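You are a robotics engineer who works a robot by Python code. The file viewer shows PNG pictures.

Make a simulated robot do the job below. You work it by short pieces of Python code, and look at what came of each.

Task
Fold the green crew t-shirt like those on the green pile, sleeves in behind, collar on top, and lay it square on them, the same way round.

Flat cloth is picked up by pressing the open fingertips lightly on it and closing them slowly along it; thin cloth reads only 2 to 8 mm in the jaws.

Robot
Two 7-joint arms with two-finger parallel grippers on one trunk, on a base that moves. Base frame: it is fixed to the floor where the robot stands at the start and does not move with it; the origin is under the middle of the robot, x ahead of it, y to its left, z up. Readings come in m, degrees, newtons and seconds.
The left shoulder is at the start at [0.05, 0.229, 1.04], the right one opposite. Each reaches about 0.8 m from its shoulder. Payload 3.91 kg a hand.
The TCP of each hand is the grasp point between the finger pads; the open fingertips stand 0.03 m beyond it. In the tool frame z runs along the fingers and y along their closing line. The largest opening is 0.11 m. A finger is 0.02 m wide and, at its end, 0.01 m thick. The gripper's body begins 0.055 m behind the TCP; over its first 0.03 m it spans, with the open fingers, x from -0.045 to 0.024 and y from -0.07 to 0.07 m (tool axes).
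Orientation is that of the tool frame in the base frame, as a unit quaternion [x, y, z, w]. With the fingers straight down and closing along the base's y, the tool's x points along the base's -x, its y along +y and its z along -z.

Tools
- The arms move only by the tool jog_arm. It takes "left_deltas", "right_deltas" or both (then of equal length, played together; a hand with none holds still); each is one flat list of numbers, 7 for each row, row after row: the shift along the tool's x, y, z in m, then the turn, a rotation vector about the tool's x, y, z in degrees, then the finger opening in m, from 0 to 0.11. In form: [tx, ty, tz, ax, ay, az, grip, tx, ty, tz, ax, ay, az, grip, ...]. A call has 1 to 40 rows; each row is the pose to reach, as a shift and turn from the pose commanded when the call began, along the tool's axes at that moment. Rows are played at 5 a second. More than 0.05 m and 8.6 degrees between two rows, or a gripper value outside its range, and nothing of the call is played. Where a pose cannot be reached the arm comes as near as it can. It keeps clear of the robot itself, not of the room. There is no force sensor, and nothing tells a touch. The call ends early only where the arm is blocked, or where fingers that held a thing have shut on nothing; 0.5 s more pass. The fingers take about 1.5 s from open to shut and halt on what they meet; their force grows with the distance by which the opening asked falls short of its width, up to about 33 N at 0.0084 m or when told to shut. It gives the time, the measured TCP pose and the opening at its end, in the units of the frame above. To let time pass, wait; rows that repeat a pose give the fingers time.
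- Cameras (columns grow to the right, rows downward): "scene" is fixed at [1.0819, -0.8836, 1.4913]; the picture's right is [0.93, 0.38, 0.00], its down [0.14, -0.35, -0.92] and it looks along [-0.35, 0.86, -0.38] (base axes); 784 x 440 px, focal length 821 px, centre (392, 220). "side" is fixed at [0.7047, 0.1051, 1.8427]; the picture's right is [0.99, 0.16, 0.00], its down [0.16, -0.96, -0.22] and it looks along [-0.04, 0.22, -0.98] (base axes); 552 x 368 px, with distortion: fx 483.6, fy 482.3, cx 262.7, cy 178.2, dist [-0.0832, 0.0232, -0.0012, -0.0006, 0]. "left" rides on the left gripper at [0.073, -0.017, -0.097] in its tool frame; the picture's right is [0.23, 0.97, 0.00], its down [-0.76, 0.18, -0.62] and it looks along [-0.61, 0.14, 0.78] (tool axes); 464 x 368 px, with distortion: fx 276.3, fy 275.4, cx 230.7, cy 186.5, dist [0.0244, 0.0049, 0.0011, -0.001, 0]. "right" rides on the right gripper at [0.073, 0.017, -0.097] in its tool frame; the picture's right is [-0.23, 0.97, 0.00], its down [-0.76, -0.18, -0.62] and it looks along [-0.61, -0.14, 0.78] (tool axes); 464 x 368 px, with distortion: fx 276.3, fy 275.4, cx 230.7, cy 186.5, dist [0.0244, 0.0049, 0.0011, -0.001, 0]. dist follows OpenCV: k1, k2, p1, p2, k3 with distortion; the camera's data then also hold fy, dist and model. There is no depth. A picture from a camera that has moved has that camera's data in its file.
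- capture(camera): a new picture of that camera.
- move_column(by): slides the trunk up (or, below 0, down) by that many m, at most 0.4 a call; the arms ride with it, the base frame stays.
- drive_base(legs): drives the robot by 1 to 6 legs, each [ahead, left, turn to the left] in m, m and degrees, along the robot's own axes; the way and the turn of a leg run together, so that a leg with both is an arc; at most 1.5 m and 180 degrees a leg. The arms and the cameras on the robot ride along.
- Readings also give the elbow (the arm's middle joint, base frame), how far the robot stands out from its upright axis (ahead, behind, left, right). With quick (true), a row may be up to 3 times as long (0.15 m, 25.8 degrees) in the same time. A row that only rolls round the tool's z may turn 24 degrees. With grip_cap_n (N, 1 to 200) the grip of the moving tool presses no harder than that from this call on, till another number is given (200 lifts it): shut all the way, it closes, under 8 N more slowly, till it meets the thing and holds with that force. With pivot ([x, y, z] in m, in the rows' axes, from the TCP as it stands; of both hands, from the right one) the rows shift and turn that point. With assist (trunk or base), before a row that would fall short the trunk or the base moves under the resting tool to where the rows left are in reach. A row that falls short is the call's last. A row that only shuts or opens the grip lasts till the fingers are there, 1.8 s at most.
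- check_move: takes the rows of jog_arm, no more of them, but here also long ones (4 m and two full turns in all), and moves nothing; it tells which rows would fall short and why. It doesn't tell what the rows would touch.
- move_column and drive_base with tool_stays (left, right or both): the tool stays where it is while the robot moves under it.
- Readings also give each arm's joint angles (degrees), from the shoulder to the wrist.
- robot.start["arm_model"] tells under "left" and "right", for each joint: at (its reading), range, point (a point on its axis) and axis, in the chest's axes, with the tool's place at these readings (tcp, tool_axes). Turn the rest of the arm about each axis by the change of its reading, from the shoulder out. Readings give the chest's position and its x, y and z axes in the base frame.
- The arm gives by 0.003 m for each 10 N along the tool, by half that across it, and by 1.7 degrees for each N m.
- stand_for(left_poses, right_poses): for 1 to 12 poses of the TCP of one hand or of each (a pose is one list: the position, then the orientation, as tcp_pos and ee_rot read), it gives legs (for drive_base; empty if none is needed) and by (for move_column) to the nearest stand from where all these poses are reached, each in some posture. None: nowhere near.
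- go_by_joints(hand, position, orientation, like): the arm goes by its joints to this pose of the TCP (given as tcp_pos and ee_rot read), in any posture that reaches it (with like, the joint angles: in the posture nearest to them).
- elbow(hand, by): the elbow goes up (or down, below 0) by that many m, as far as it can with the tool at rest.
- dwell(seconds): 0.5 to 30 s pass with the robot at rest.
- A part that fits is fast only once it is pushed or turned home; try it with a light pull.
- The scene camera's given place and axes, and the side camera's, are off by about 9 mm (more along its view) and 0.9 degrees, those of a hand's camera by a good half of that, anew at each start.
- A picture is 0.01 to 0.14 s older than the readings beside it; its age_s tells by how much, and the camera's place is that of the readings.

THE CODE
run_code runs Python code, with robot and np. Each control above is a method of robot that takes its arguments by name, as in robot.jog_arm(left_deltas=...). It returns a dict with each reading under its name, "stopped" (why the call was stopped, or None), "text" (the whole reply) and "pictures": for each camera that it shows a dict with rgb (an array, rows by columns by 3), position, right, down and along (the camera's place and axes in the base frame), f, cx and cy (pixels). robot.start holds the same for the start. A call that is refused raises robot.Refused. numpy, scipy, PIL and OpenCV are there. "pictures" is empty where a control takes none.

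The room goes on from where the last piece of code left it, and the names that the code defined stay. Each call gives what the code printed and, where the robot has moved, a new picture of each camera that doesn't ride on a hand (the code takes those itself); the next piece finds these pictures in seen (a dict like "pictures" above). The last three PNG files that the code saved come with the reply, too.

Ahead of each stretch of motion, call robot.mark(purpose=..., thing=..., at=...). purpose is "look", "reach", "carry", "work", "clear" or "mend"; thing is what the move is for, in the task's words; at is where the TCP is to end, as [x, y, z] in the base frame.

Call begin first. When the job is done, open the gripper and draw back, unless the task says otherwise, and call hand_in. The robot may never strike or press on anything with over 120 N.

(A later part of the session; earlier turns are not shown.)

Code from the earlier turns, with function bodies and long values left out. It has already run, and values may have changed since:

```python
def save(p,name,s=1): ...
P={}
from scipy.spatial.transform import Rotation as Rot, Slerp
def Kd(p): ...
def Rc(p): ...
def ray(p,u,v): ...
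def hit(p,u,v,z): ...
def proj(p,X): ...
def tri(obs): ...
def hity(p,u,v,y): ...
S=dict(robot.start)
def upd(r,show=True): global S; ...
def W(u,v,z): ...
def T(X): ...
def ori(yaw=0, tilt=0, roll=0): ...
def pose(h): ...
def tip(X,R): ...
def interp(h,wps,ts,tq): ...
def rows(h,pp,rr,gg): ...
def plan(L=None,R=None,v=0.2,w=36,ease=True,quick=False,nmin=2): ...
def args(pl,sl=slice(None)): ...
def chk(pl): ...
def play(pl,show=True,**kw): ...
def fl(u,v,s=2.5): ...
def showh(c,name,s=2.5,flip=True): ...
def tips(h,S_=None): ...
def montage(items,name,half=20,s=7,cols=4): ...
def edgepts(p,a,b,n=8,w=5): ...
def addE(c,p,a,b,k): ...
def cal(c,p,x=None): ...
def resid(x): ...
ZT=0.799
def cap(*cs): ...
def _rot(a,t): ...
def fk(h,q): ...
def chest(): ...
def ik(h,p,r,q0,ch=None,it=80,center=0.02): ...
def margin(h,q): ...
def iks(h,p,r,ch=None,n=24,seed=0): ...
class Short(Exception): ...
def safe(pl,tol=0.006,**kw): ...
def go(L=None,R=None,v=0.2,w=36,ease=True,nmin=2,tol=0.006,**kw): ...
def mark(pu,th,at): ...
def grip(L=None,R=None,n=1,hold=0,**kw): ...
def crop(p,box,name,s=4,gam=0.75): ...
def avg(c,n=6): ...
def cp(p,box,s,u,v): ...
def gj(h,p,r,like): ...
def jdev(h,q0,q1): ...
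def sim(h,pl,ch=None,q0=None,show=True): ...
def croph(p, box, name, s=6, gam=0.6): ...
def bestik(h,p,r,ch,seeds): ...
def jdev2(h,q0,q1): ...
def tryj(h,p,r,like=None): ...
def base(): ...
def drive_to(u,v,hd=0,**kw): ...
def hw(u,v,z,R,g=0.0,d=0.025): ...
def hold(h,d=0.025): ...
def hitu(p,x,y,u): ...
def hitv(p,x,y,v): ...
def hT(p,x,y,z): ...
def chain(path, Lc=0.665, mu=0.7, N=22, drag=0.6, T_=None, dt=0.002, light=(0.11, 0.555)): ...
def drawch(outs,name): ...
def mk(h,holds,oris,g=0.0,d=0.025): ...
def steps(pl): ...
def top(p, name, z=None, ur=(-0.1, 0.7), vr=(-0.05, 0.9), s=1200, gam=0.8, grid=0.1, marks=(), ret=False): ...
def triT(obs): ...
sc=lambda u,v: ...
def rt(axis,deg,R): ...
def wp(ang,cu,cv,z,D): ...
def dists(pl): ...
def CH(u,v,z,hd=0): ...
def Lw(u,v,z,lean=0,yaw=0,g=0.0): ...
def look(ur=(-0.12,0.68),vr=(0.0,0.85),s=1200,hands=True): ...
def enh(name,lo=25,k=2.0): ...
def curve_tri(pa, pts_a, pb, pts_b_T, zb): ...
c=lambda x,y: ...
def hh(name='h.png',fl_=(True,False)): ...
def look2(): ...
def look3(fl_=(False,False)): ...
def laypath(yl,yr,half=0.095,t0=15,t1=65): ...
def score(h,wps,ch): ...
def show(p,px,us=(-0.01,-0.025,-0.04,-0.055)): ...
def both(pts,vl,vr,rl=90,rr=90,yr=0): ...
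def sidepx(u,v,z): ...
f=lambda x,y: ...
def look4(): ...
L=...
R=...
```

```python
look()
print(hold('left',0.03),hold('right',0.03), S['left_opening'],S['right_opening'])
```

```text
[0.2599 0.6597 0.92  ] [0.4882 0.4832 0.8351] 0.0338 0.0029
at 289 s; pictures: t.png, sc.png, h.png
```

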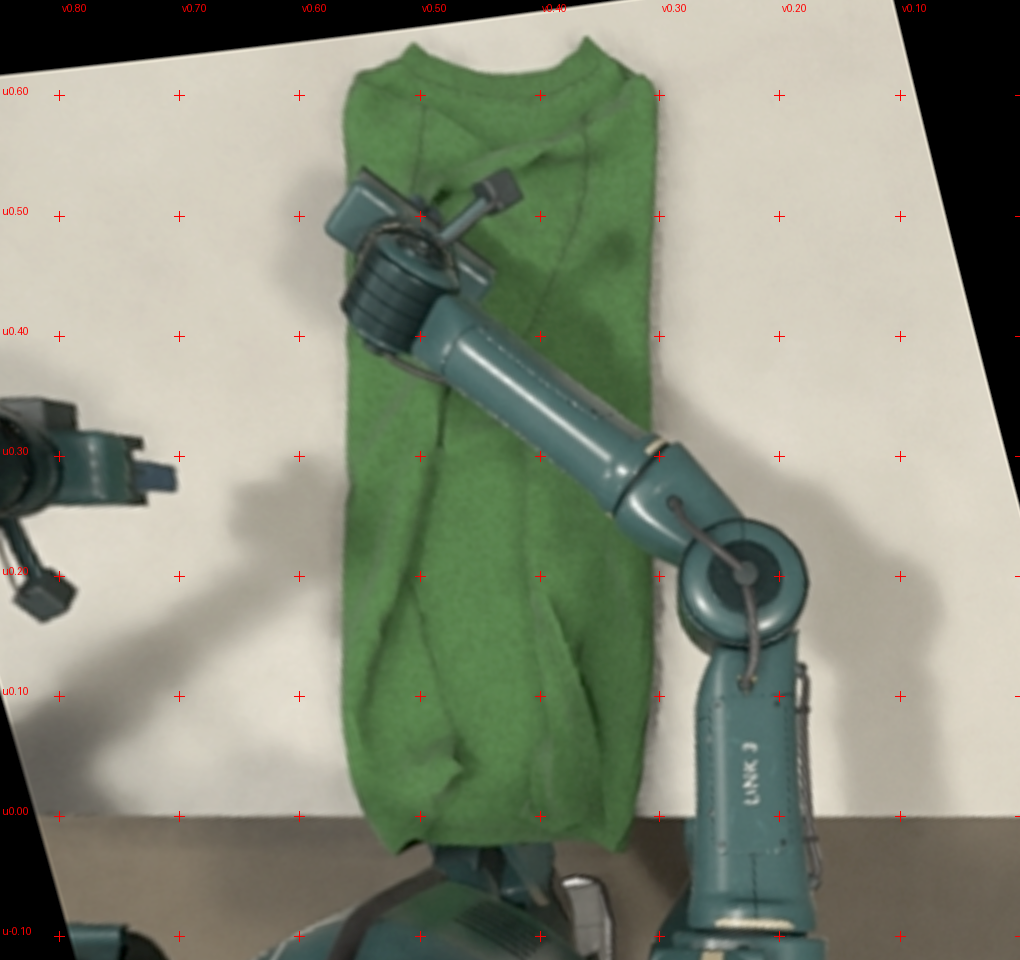

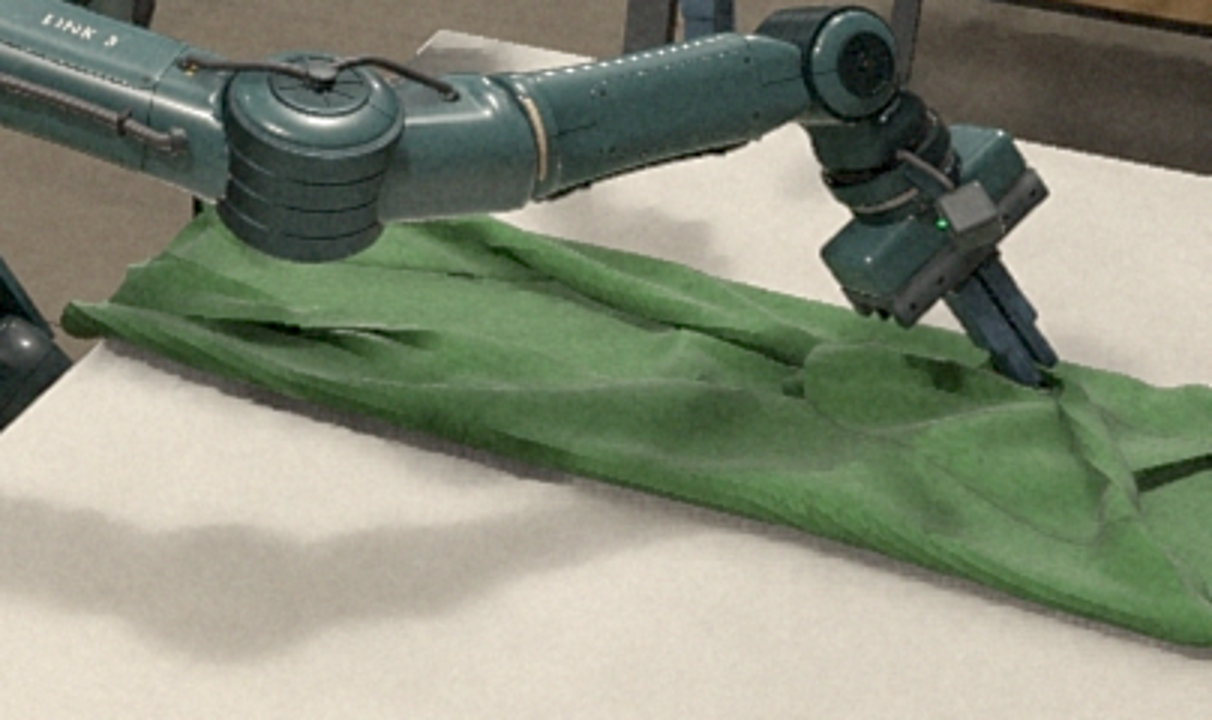

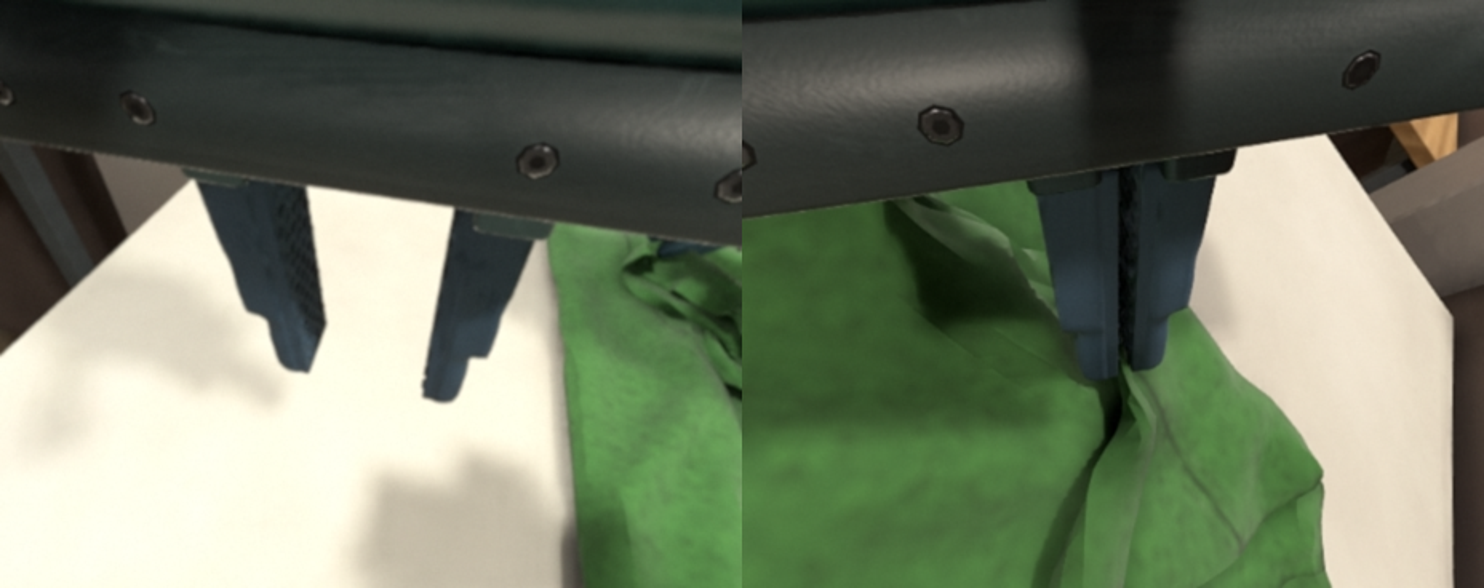

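```python
def trace(h,wps,ch,q):
    out=[]
    for p_,R,_ in wps:
        q,e,a,el=ik(h,p_,R,q,ch,it=60); out.append(q); print('  ',h,T(p_+R.apply([0,0,.03])).round(2),q.round(0),round(e,4),round(a,1),'m',margin(h,q).round(0),'el',T(el).round(2))
    return q
for ub in(-0.50,):
    ch=CH(ub,0.428,1.043)
    L,R=both([(-0.05,0.08,45),(0.005,0.008,48),(-0.05,0.12,30),(-0.15,0.24,10),(0.03,0.30,0)],0.515,0.345)
    ql=trace('left',L,ch,S['left_joint angles']); qr=trace('right',R,ch,np.array(S['right_joint angles'])*[1,1,1,1,1,1,0])
    ch=CH(-0.21,0.428,1.043)
    L,R=both([(0.10,0.28,0),(0.25,0.15,-5),(0.34,0.04,-15),(0.34,0.005,-20),(0.2,0.3,10)],0.525,0.335)
    trace('left',L,ch,ql); trace('right',R,ch,qr)
```

```text
left [-0.05  0.52  0.88] [ 102.   33. -103.  132.   48.  -87.   14.] 0.0 0.0 m 12.0 el [-0.18  0.81  1.1 ]
   left [0.   0.52 0.81] [ 79.  34. -96. 121.  27. -85.   3.] 0.0 0.0 m 23.0 el [-0.19  0.81  0.99]
   left [-0.05  0.52  0.92] [109.  34. -96. 122.  76. -85.  -0.] 0.0 0.0 m 22.0 el [-0.2   0.81  1.13]
   left [-0.15  0.52  1.04] [128.  33. -89. 114. 118. -95.  -7.] 0.0 0.0 m 20.0 el [-0.24  0.81  1.21]
   left [0.03 0.52 1.1 ] [ 123.   10.  -97.   49.  116. -110.  -48.] 0.0 0.0 m 5.0 el [-0.19  0.69  1.21]
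   right [-0.05  0.34  0.88] [ 107.   31. -108.  132. -130.   84.   18.] 0.0 0.0 m 12.0 el [-0.18  0.06  1.12]
   right [0.   0.34 0.81] [  94.   30. -112.  120. -147.   78.   15.] 0.0 0.0 m 17.0 el [-0.17  0.06  1.06]
   right [-0.05  0.34  0.92] [ 113.   33. -100.  122. -103.   81.    1.] 0.0 0.0 m 22.0 el [-0.2   0.05  1.14]
   right [-0.15  0.34  1.04] [132.  32. -93. 114. -60.  92.  -8.] 0.0 0.0 m 23.0 el [-0.24  0.05  1.22]
   right [0.03 0.34 1.1 ] [ 126.    8. -106.   49.  -56.  107.  -50.] 0.0 0.0 m 8.0 el [-0.2   0.17  1.22]
   left [0.1  0.52 1.08] [ 131.   33.  -85.  109.  132. -103.   -8.] 0.0 0.0 m 12.0 el [0.04 0.81 1.22]
   left [0.25 0.52 0.95] [111.  26. -97.  88. 113. -96. -29.] 0.0 0.0 m 19.0 el [0.11 0.78 1.14]
   left [0.34 0.52 0.84] [  93.   10.  -95.   49.  104. -100.  -51.] 0.0 0.0 m 15.0 el [0.15 0.69 1.06]
   left [0.34 0.52 0.8 ] [  88.    5.  -93.   37.  102. -103.  -57.] 0.0 0.0 m 12.0 el [0.15 0.67 1.03]
   left [0.2  0.52 1.1 ] [ 132.   29.  -92.   95.  119. -101.  -22.] 0.0 0.0 m 14.0 el [0.05 0.79 1.23]
   right [0.1  0.34 1.08] [136.  33. -92. 108. -46.  99. -11.] 0.0 0.0 m 16.0 el [0.03 0.05 1.24]
   right [0.25 0.34 0.95] [ 115.   25. -103.   88.  -63.   92.  -30.] 0.0 0.0 m 23.0 el [0.1  0.08 1.16]
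   right [0.34 0.34 0.84] [  96.    9. -103.   48.  -68.   97.  -52.] 0.0 0.0 m 18.0 el [0.15 0.17 1.07]
   right [0.34 0.34 0.8 ] [  91.    4. -102.   36.  -70.  100.  -58.] 0.0 0.0 m 15.0 el [0.15 0.2  1.04]
   right [0.2  0.34 1.1 ] [136.  28. -97.  95. -58.  98. -23.] 0.0 0.0 m 17.0 el [0.04 0.07 1.24]
at 289 s; pictures: none, as the robot has not moved
```

```python
mark('clear','right sleeve of the green t-shirt',W(0.45,0.46,ZT+0.10))
grip(R=0.022)
p,r=pose('right')
R1=[(p-r.apply([0,0,0.035])+np.array([0,0,0.03]),r,0.022)]
go(R=R1,v=0.15)
mark('reach','hem of the green t-shirt',W(-0.02,0.345,ZT+0.03))
L=[hw(0.25,0.60,ZT+0.13,ori(0,22,45),0.05,0.03),hw(0.238,0.525,ZT+0.13,ori(0,40,90),0.06,0.03)]
R=[hw(0.35,0.37,ZT+0.14,ori(10,36,166),0.04,0.03),hw(0.238,0.345,ZT+0.13,ori(0,40,90),0.06,0.03)]
go(L,R,v=0.2,w=42)
drive_to(-0.50,0.428,0)
look(ur=(-0.12,0.68),vr=(0.1,0.75),s=1300); hh(fl_=(False,False))
```

```text
grip 0.0338 0.022 None 289.6
t 290.9 stopped None base [0.4678, 0.4433, -5.7] chest [0.469, 0.4449, 1.0433] out [0.68, 0.3, 0.53, 0.31]
  left [0.9375, 0.6306, 0.9495] [0.05, 0.996, -0.004, 0.071] open 0.0338 q [114.0, 53.7, -102.0, 110.1, 99.1, -87.6, 55.3] el [0.749, 0.8862, 1.1201]
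  right [1.1126, 0.4209, 0.9165] [0.871, -0.366, 0.253, -0.207] open 0.022 q [85.5, 6.3, -77.7, 65.4, -121.8, 68.0, 100.4] el [0.8022, 0.1661, 1.023]
  err right [-0.0001  0.0005  0.0003] 0.0 T [0.451  0.4683 0.9165]
   ["right joints allow a turn about the tool's z of: [90.0, -280.0]"]
t 295.0 stopped None base [0.4678, 0.4433, -5.7] chest [0.4689, 0.4448, 1.0438] out [0.46, 0.3, 0.46, 0.44]
  left [0.8873, 0.5005, 0.9512] [0.696, 0.632, 0.229, 0.253] open 0.059 q [117.3, 35.1, -104.2, 133.5, 67.6, -82.1, 11.5] el [0.7951, 0.8051, 1.1611]
  right [0.8685, 0.3219, 0.9525] [0.698, 0.629, 0.228, 0.255] open 0.0608 q [108.0, 32.6, -94.9, 131.9, -114.9, 90.4, 10.0] el [0.738, 0.0359, 1.126]
  err left [ 0.0002 -0.     -0.0008] 0.2 T [0.2189 0.525  0.9512]
  err right [-0.0007  0.0005  0.0005] 0.3 T [0.218  0.3454 0.9525]
   ["left joints allow a turn about the tool's z of: [190.0, -180.0]", "right joints allow a turn about the tool's z of: [170.0, -190.0]"]
t 297.2 stopped None base [0.1672, 0.4762, -5.7] chest [0.1631, 0.476, 1.0434] out [0.46, 0.3, 0.46, 0.44]
  left [0.5814, 0.5318, 0.9513] [0.696, 0.633, 0.228, 0.252] open 0.059 q [117.3, 35.0, -104.2, 133.4, 67.6, -82.1, 11.5] el [0.4881, 0.836, 1.1609]
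  right [0.5629, 0.3543, 0.9523] [0.698, 0.629, 0.228, 0.255] open 0.0608 q [108.0, 32.6, -94.9, 131.8, -114.9, 90.3, 10.1] el [0.4321, 0.068, 1.126]
base now (array([-0.4993,  0.4283,  1.0434]), np.float64(-0.026200217680161737))
at 297 s; pictures: scene, side, t.png, sc.png, h.png
```

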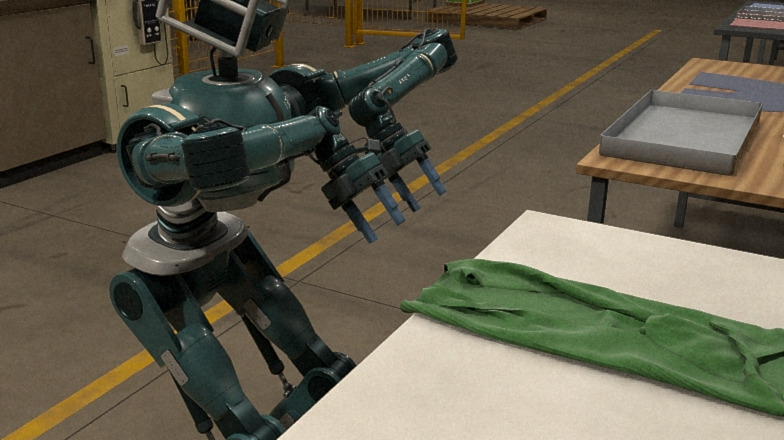

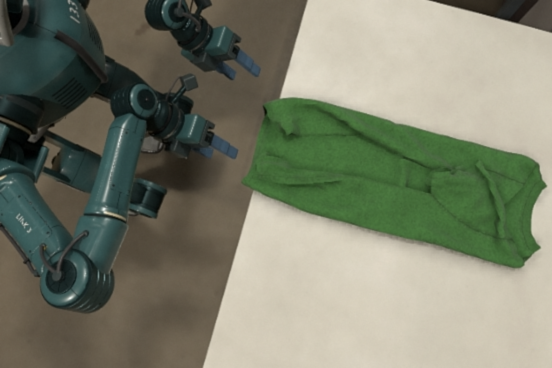

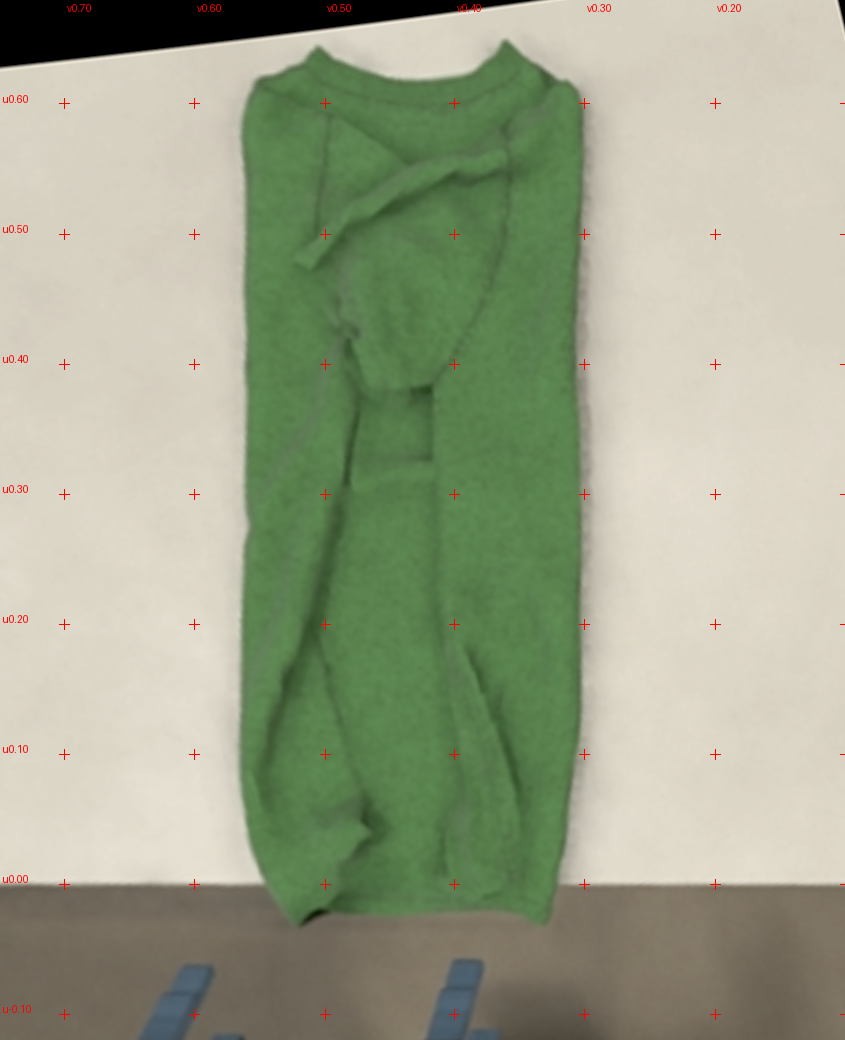

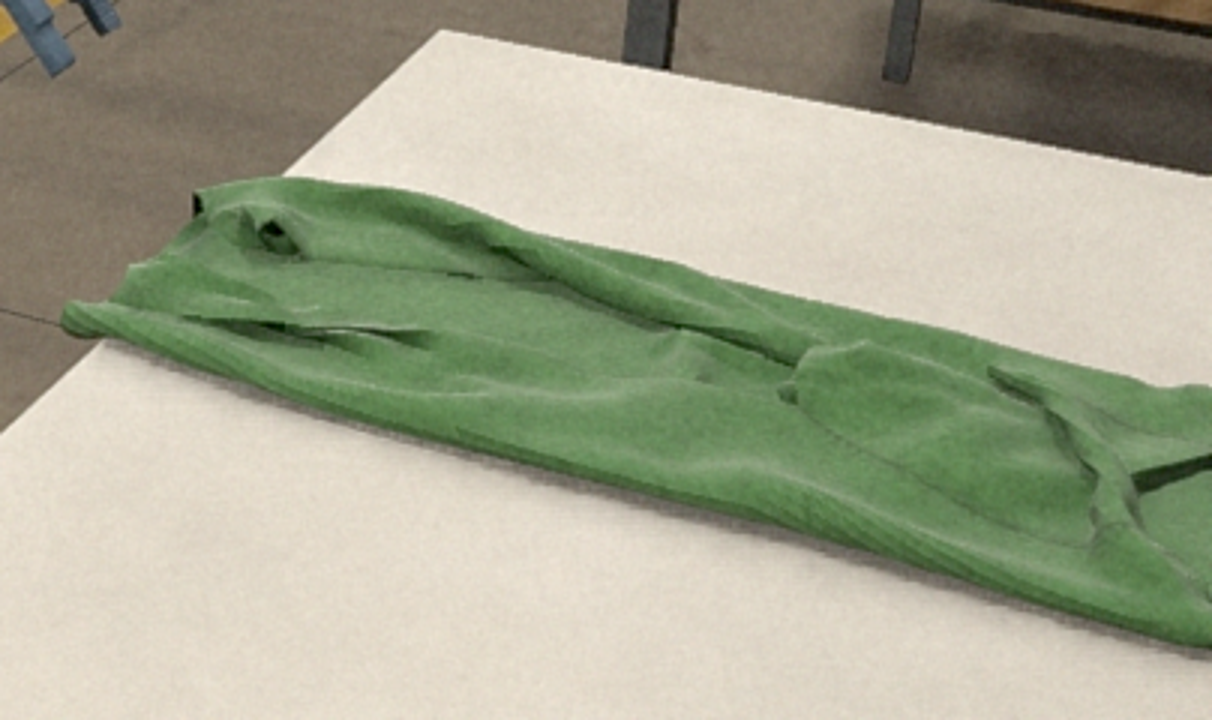

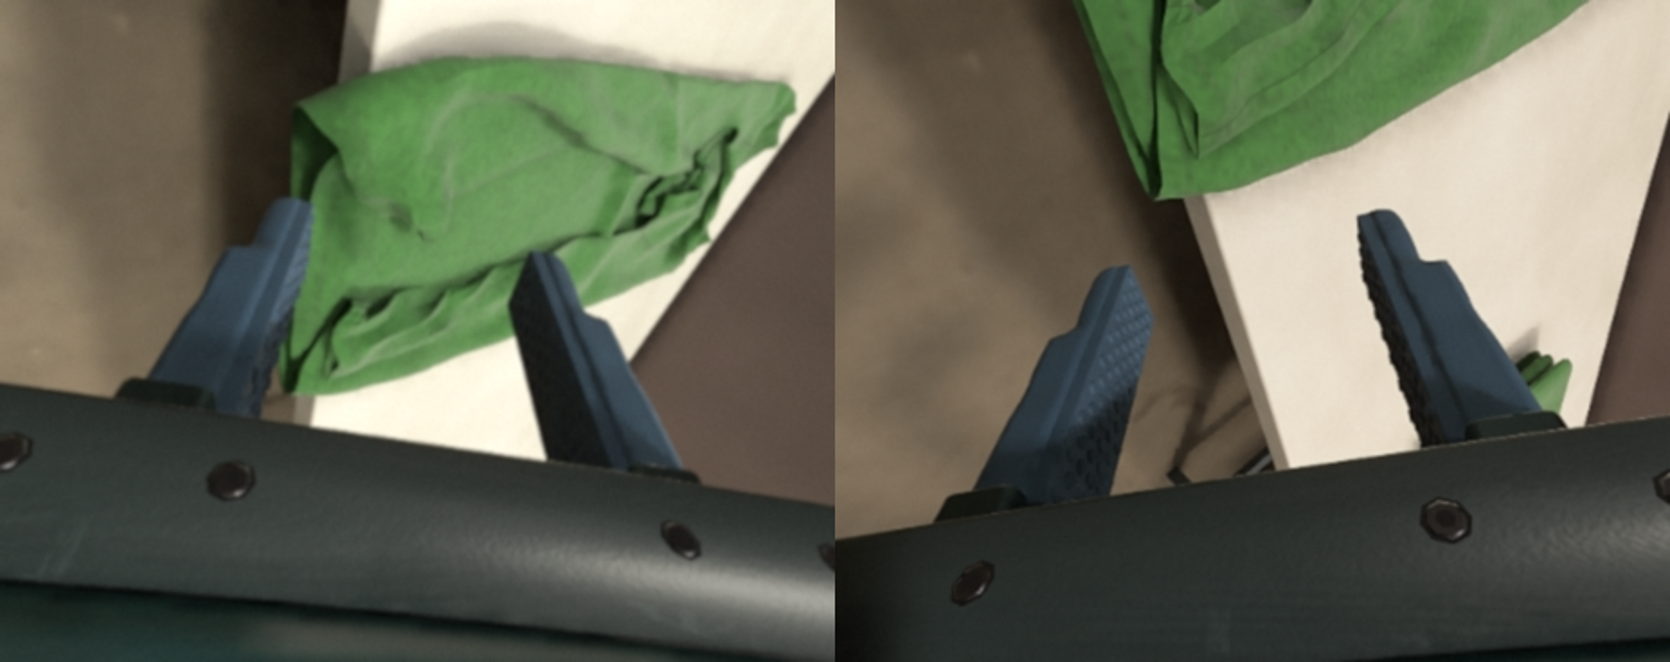

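```python
crop(P['left'],(120,10,320,240),'a.png',4,0.7)
crop(P['right'],(100,0,330,150),'b.png',4,0.7)
crop(P['scene'],(380,240,520,340),'c.png',7,0.6)
P19={k:P[k] for k in P}
```

```text
at 297 s; pictures: a.png, b.png, c.png
```

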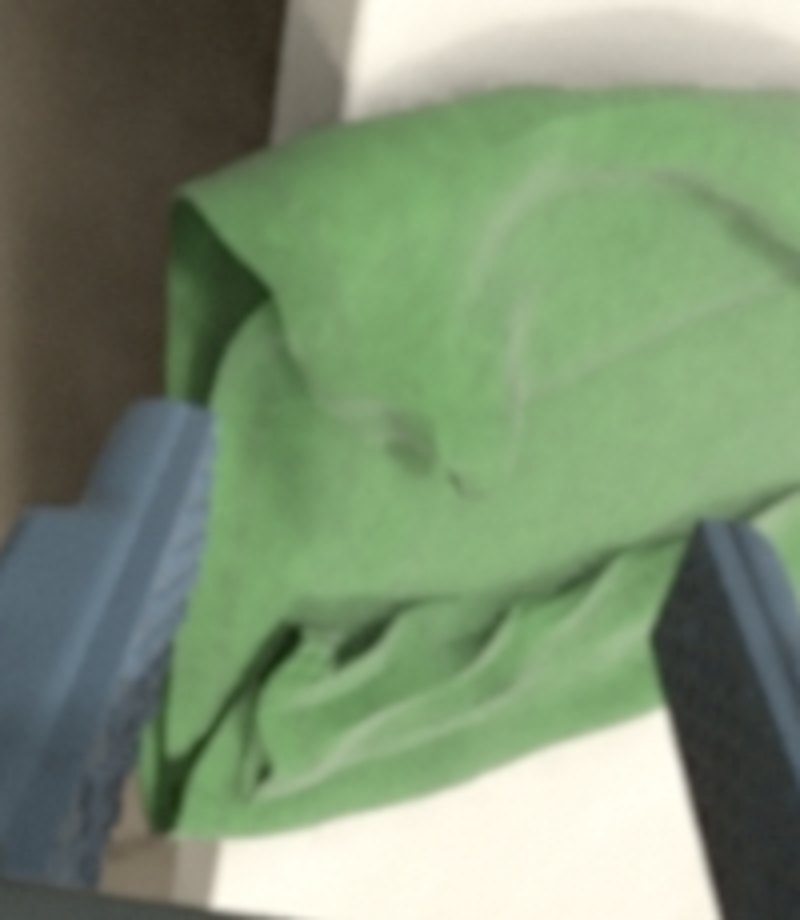

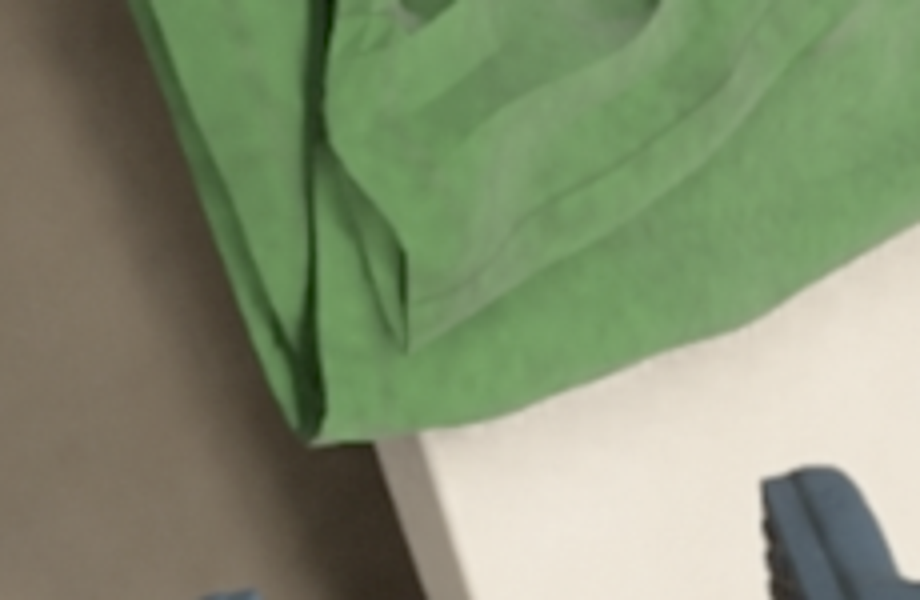

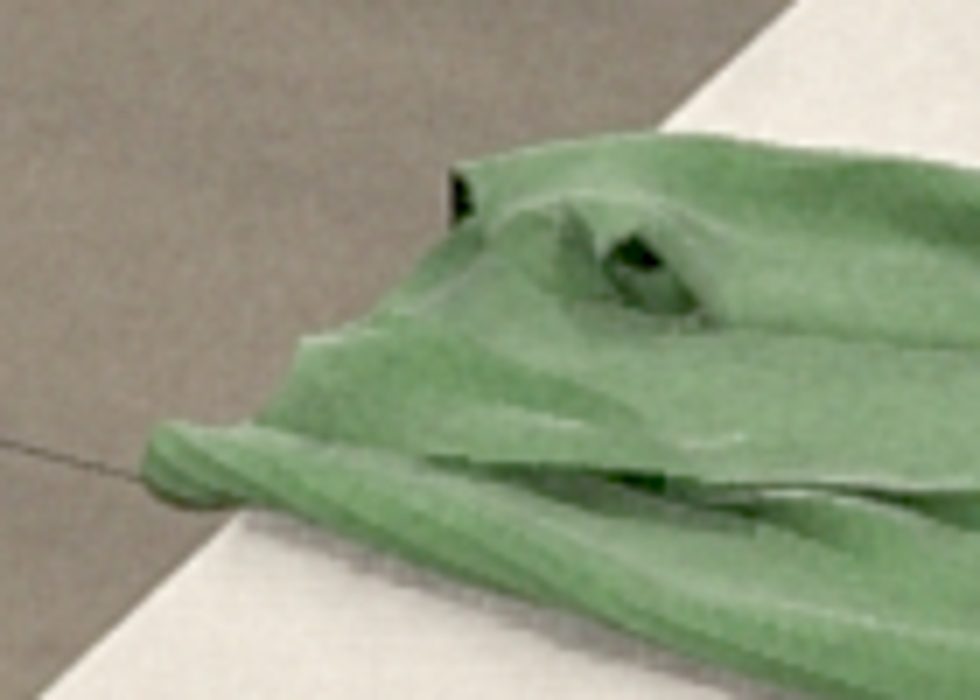

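```python
print('L tip',triT([(P['left'],165,58.75),(P['scene'],444.6,264.6)]))
print('R tip',triT([(P['left'],160,218),(P['right'],177.5,110),(P['scene'],400.3,306.4)]),triT([(P['left'],160,218),(P['right'],177.5,110)]))
print('edge L',hT(P['left'],120+357/4,10,ZT),hT(P['left'],120+345/4,10+110/4,ZT),hT(P['left'],120+215/4,10+880/4,ZT))
print('edge R',hT(P['right'],100+420/4,440/4,ZT),hT(P['right'],100+470/4,590/4,ZT))
for z in(0.0,0.01,0.02):
    print(z,'lower hem L',hT(P['left'],120+168/4,10+380/4,ZT+z),'R',hT(P['right'],100+215/4,230/4,ZT+z),hT(P['right'],100+130/4,0,ZT+z))
```

```text
L tip (array([-0.033 ,  0.5246,  0.0038]), [array([ 3. , -1.3]), array([-1.3,  0.4])])
R tip (array([-0.028 ,  0.3273,  0.0032]), [array([-3. ,  1.5]), array([ 3.9, -4.4]), array([-0.7,  0.3])]) (array([-0.0269,  0.3246, -0.0002]), [array([-3.7,  1. ]), array([ 4.1, -2.8])])
edge L [0.0042 0.5613 0.799 ] [0.0056 0.5407 0.799 ] [0.0032 0.2868 0.799 ]
edge R [-0.0038  0.3108  0.799 ] [-0.0031  0.2653  0.799 ]
0.0 lower hem L [-0.0327  0.4813  0.799 ] R [-0.0348  0.3722  0.799 ] [-0.0336  0.4117  0.799 ]
0.01 lower hem L [-0.0388  0.4866  0.809 ] R [-0.0391  0.3741  0.809 ] [-0.038  0.412  0.809]
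0.02 lower hem L [-0.0449  0.4919  0.819 ] R [-0.0434  0.3761  0.819 ] [-0.0423  0.4122  0.819 ]
at 297 s; pictures: none, as the robot has not moved
```

```python
def oL(t,lean=8): return ori(0,t,90)*Rot.from_euler('y',-lean,degrees=True)
def oR(t,lean=8): return ori(0,t,90)*Rot.from_euler('y',lean,degrees=True)
def pair(pts,vl,vr,lean=8):
    # pts: (u,z,tilt,grip) of the fingertips' centre
    n=len(pts); f=lambda x:(x if hasattr(x,'__len__') else [x]*n)
    return ([hw(u,a,ZT+z,oL(t,l),g,0.03) for (u,z,t,g),a,l in zip(pts,f(vl),f(lean))],
            [hw(u,a,ZT+z,oR(t,l),g,0.03) for (u,z,t,g),a,l in zip(pts,f(vr),f(lean))])
def low(u,z,t,g): return (u+np.cos(np.radians(t))*g/2,z+np.sin(np.radians(t))*g/2,t,g)
L,R=pair([low(-0.062,-0.012,51,0.08),low(-0.04,-0.023,52,0.08),low(-0.011,-0.019,52,0.08)],0.506,0.351)
pl=plan(L,R,v=0.12); chk(pl); _=sim('left',pl); _=sim('right',pl)
```

```text
check 8 rows: every row is in reach
0 [ 113.   35. -104.  134.   62.  -83.   13.] 0.0 0.0 [0.5  0.84 1.14]
4 [  85.   38. -105.  132.   23.  -80.   12.] 0.0 0.0 [0.51 0.85 1.02]
7 [ 76.  38. -94. 122.  21. -75.   1.] 0.0 0.0 [0.5  0.85 0.98]
0 [ 109.   32. -100.  133. -119.   87.   13.] 0.0 0.0 [0.43 0.07 1.13]
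4 [  92.   35. -112.  132. -156.   78.   18.] 0.0 0.0 [0.44 0.05 1.05]
7 [  87.   36. -107.  122. -157.   72.   11.] 0.0 0.0 [0.43 0.05 1.02]
at 297 s; pictures: scene, side
```

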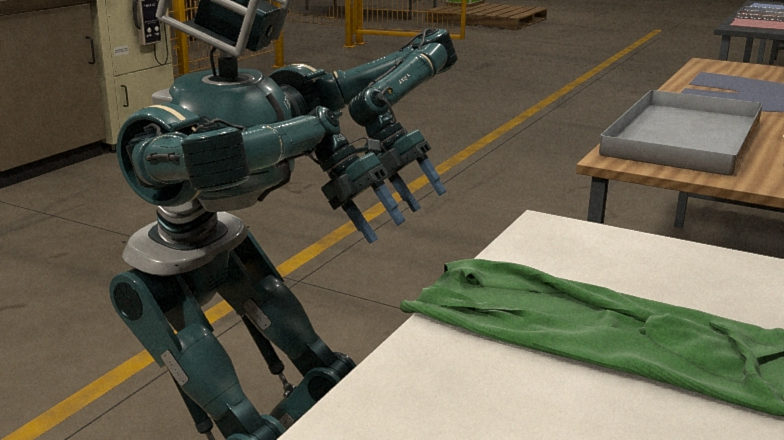

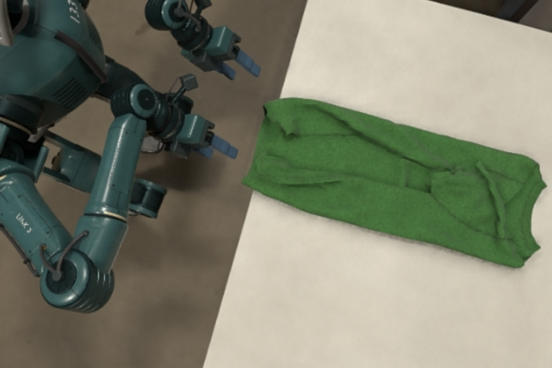

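```python
mark('reach','hem of the green t-shirt',L[-1][0])
safe(pl,0.008)
cap('left','right','scene','side'); hh(fl_=(False,False)); crop(P['scene'],(330,200,520,350),'sc.png',6,0.6)
```

```text
t 299.8 stopped None base [0.1608, 0.4787, -5.9] chest [0.1622, 0.4762, 1.0437] out [0.55, 0.3, 0.45, 0.46]
  left [0.6585, 0.5086, 0.8295] [0.685, 0.579, 0.248, 0.366] open 0.0799 q [98.1, 32.3, -119.1, 122.0, 24.9, -67.5, 20.5] el [0.5191, 0.8219, 1.0721]
  right [0.6414, 0.346, 0.8299] [0.644, 0.625, 0.339, 0.281] open 0.0796 q [91.6, 35.0, -111.8, 122.0, -156.0, 69.8, 14.2] el [0.4359, 0.0551, 1.0431]
  err left [ 0.0002 -0.     -0.0003] 0.1 T [-0.0096  0.5102  0.8295]
  err right [-0.0006 -0.0001  0.0001] 0.2 T [-0.0104  0.3467  0.8299]
   ["left joints allow a turn about the tool's z of: [220.0, -240.0]", "right joints allow a turn about the tool's z of: [180.0, -220.0]"]
at 300 s; pictures: scene, side, h.png, sc.png
```

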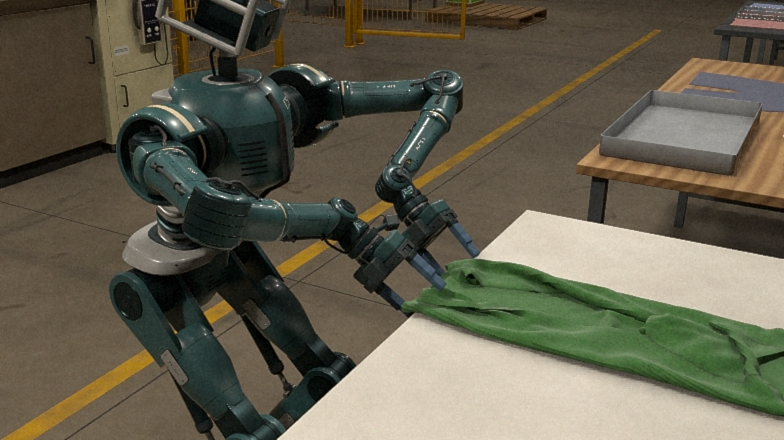

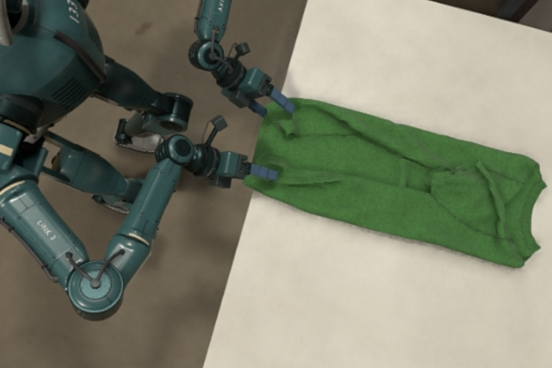

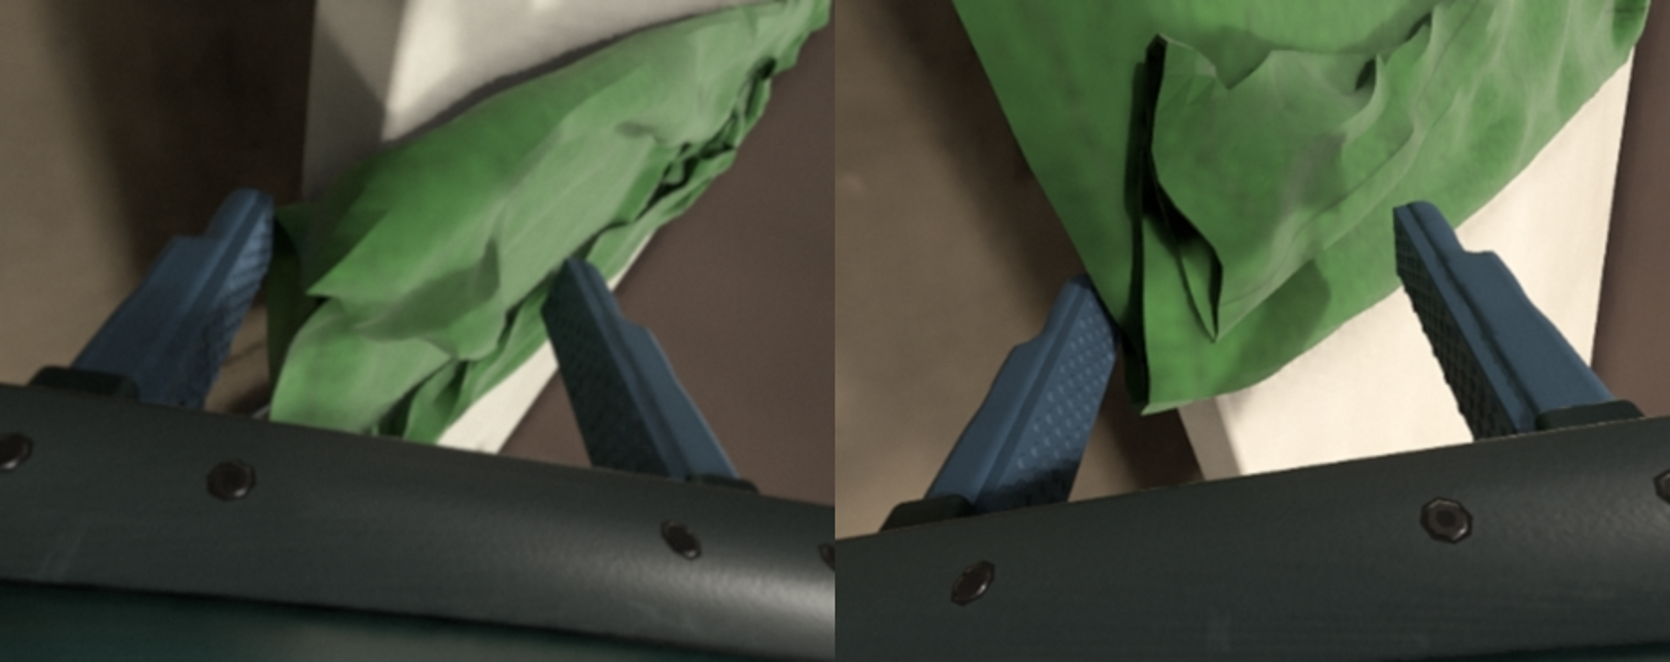

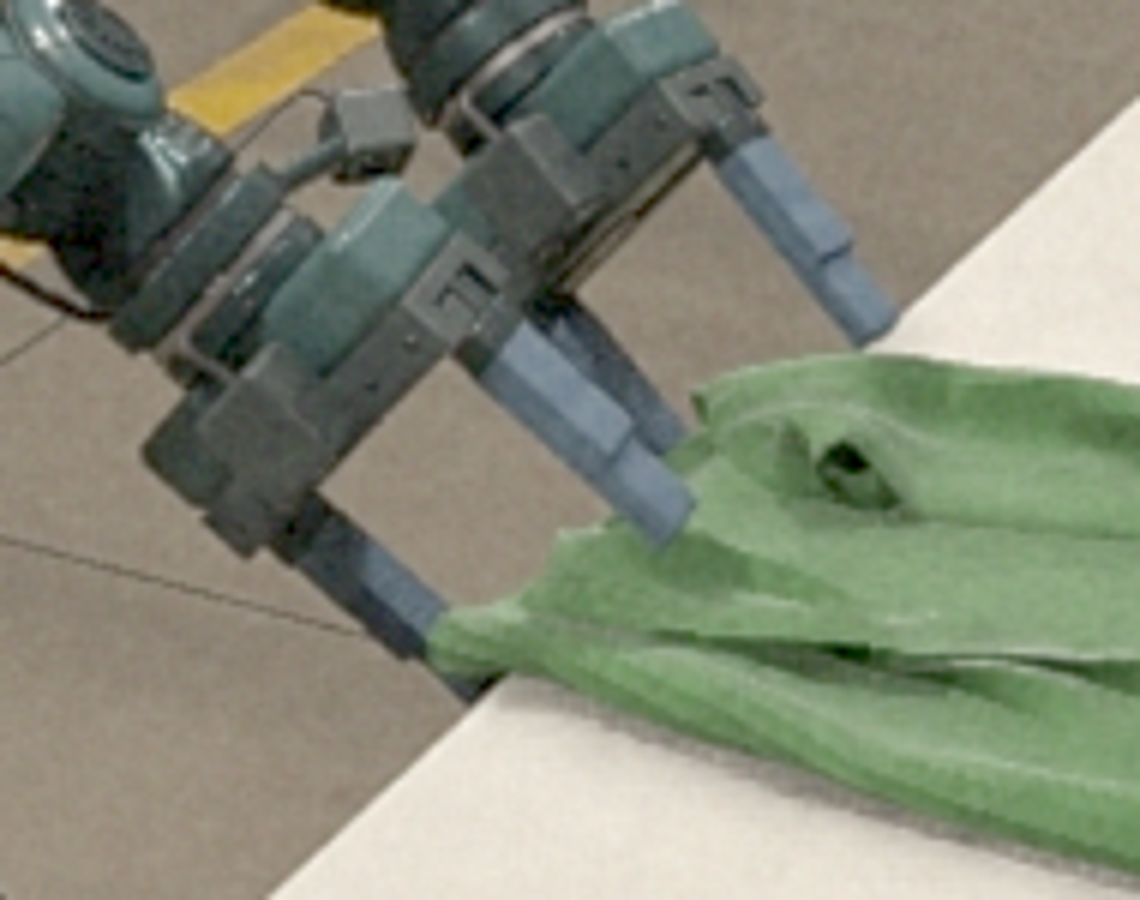

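```python
mark('reach','hem of the green t-shirt',L[-1][0])
pts=[low(-0.009,-0.010,52,0.068),low(-0.006,0.001,52,0.055),low(0.001,0.008,52,0.041),low(0.005,0.011,52,0.027)]
L,R=pair(pts,0.506,0.351)
pl={h:(np.array([w[0] for w in X]),Rot.concatenate([w[1] for w in X]),np.array([w[2] for w in X])) for h,X in(('left',L),('right',R))}
L2,R2=pair([(0.010,0.017,52,0.013),(0.008,0.015,52,0.0)],0.506,0.351)
pl={h:(np.array([w[0] for w in X]),Rot.concatenate([w[1] for w in X]),np.array([w[2] for w in X])) for h,X in(('left',L+L2),('right',R+R2))}
safe(pl,0.008)
cap('left','right','scene','side'); hh(fl_=(False,False)); crop(P['scene'],(330,200,520,350),'sc.png',6,0.6)
```

```text
t 301.7 stopped None base [0.1608, 0.4787, -5.9] chest [0.1619, 0.4762, 1.0425] out [0.52, 0.3, 0.45, 0.46]
  left [0.6527, 0.5088, 0.8333] [0.685, 0.578, 0.249, 0.367] open 0.005 q [99.1, 32.3, -119.4, 123.3, 25.1, -68.3, 21.2] el [0.5179, 0.8221, 1.0759]
  right [0.637, 0.3462, 0.8318] [0.644, 0.623, 0.342, 0.282] open 0.0076 q [91.4, 35.3, -111.4, 123.2, -156.4, 70.8, 14.5] el [0.4351, 0.054, 1.0421]
  err left [-0.     -0.0004  0.001 ] 0.3 T [-0.0154  0.5098  0.8333]
  err right [ 0.0006 -0.0004 -0.0005] 0.3 T [-0.0148  0.3465  0.8318]
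   ["left joints allow a turn about the tool's z of: [220.0, -240.0]", "right joints allow a turn about the tool's z of: [180.0, -220.0]"]
at 302 s; pictures: scene, side, h.png, sc.png
```

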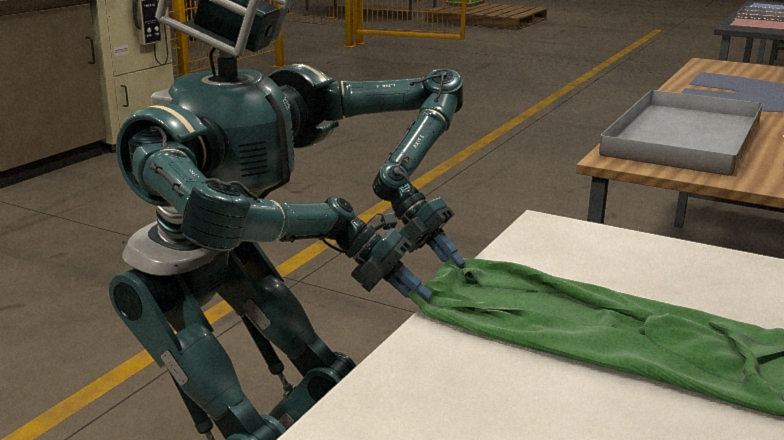

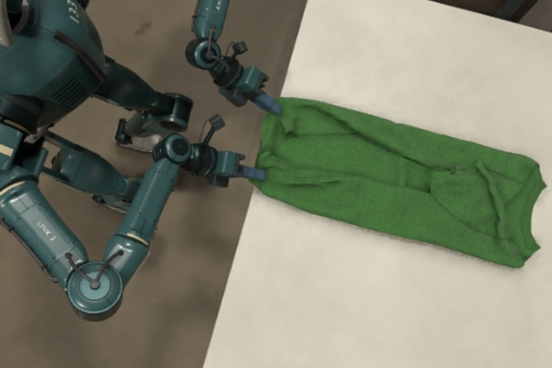

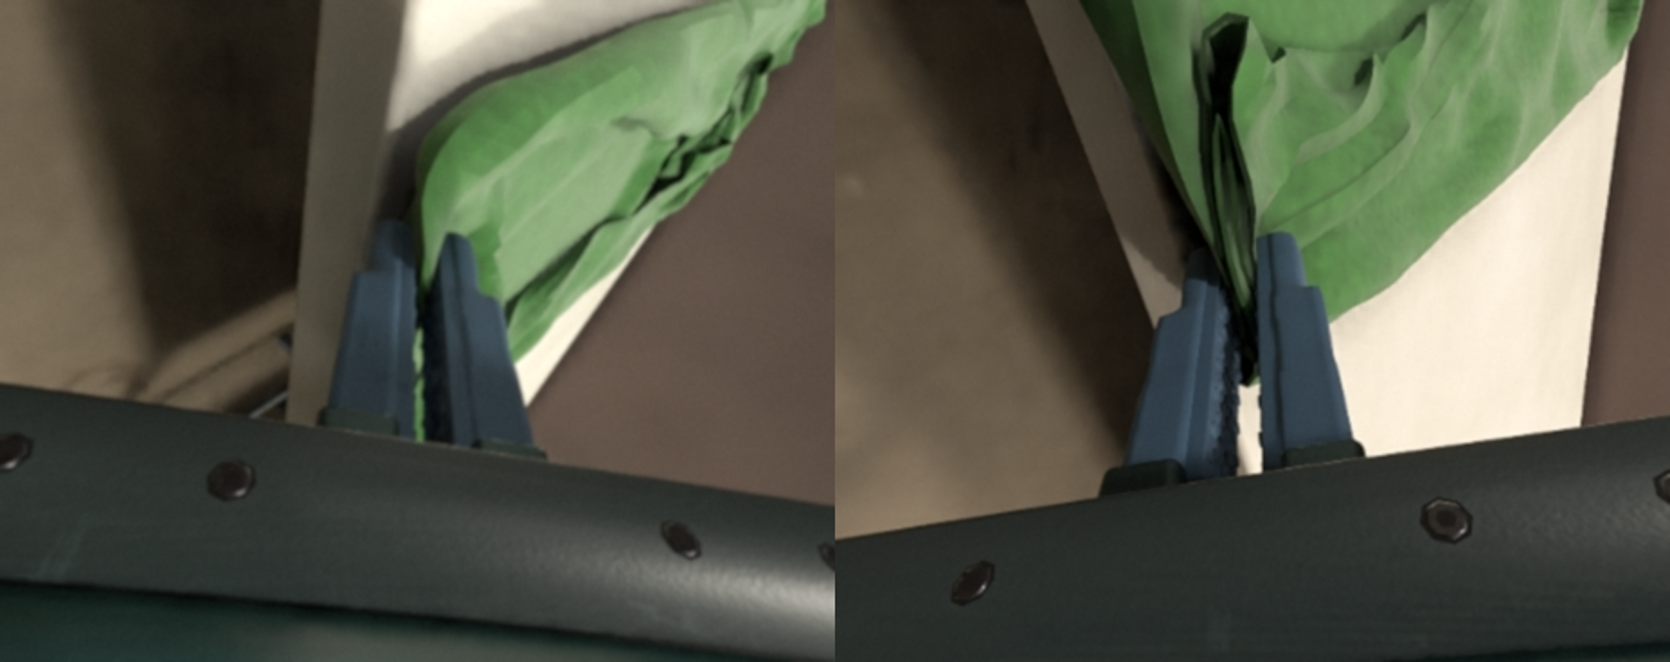

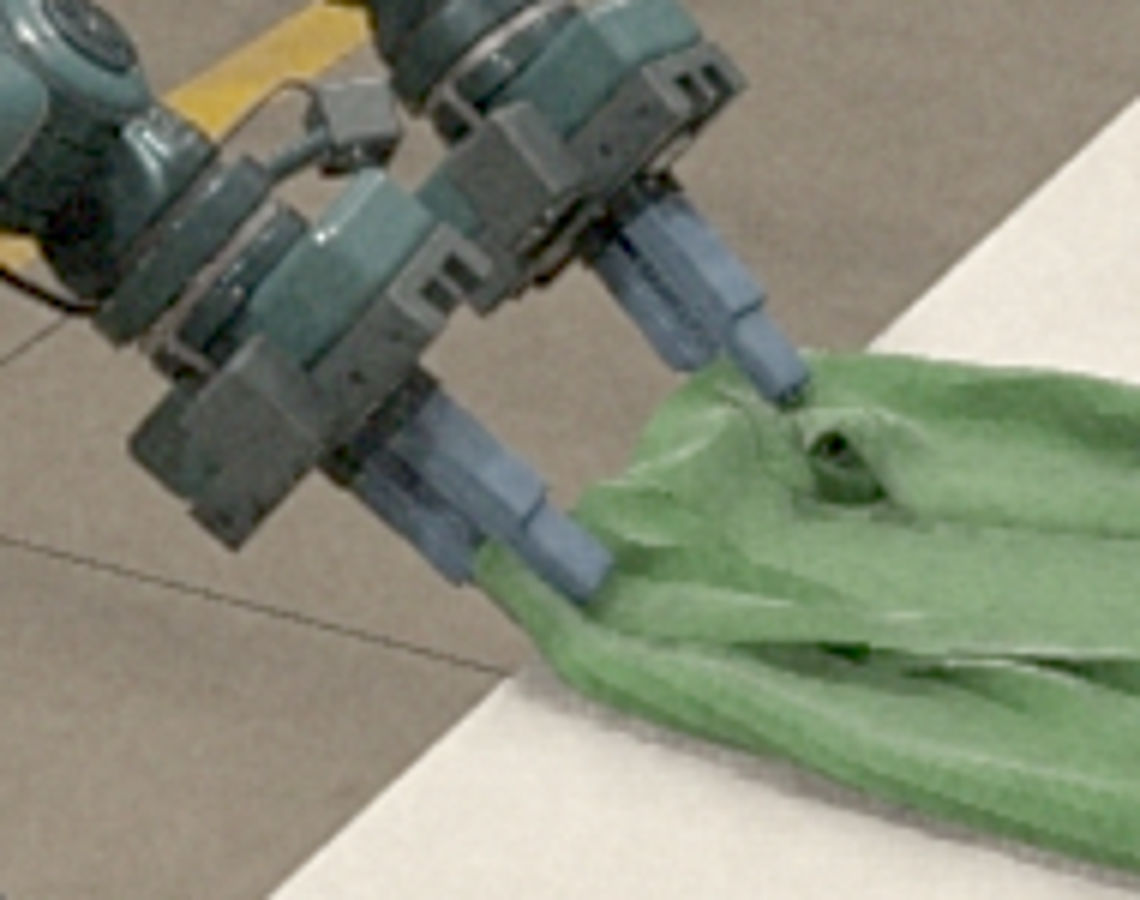

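```python
L,R=pair([(-0.015,0.06,48,0),(-0.06,0.155,35,0),(-0.105,0.26,18,0)],0.506,0.351)
mark('work','green t-shirt: fold the hem up',L[-1][0])
go(L,R,v=0.13,tol=0.012)
look(ur=(-0.2,0.5),vr=(0.1,0.75),s=1400); hh(fl_=(False,False)); crop(P['scene'],(300,80,700,400),'sc.png',3,0.65)
```

```text
t 305.1 stopped None base [0.1608, 0.4787, -5.9] chest [0.1621, 0.4761, 1.0437] out [0.42, 0.3, 0.46, 0.45]
  left [0.5545, 0.5206, 1.0873] [0.74, 0.651, 0.051, 0.163] open 0.0047 q [130.5, 36.3, -92.2, 111.8, 113.1, -85.5, -14.5] el [0.4498, 0.8459, 1.213]
  right [0.5382, 0.3576, 1.0871] [0.722, 0.671, 0.156, 0.071] open 0.0076 q [122.0, 35.2, -82.1, 111.6, -71.9, 92.4, -11.3] el [0.395, 0.059, 1.186]
  err left [0.0001 0.0016 0.    ] 0.5 T [-0.1143  0.5117  1.0873]
  err right [ 0.0001  0.0011 -0.0002] 0.3 T [-0.1142  0.3479  1.0871]
   ["left joints allow a turn about the tool's z of: [160.0, -210.0]", "right joints allow a turn about the tool's z of: [210.0, -160.0]"]
at 306 s; pictures: scene, side, t.png, h.png, sc.png
```

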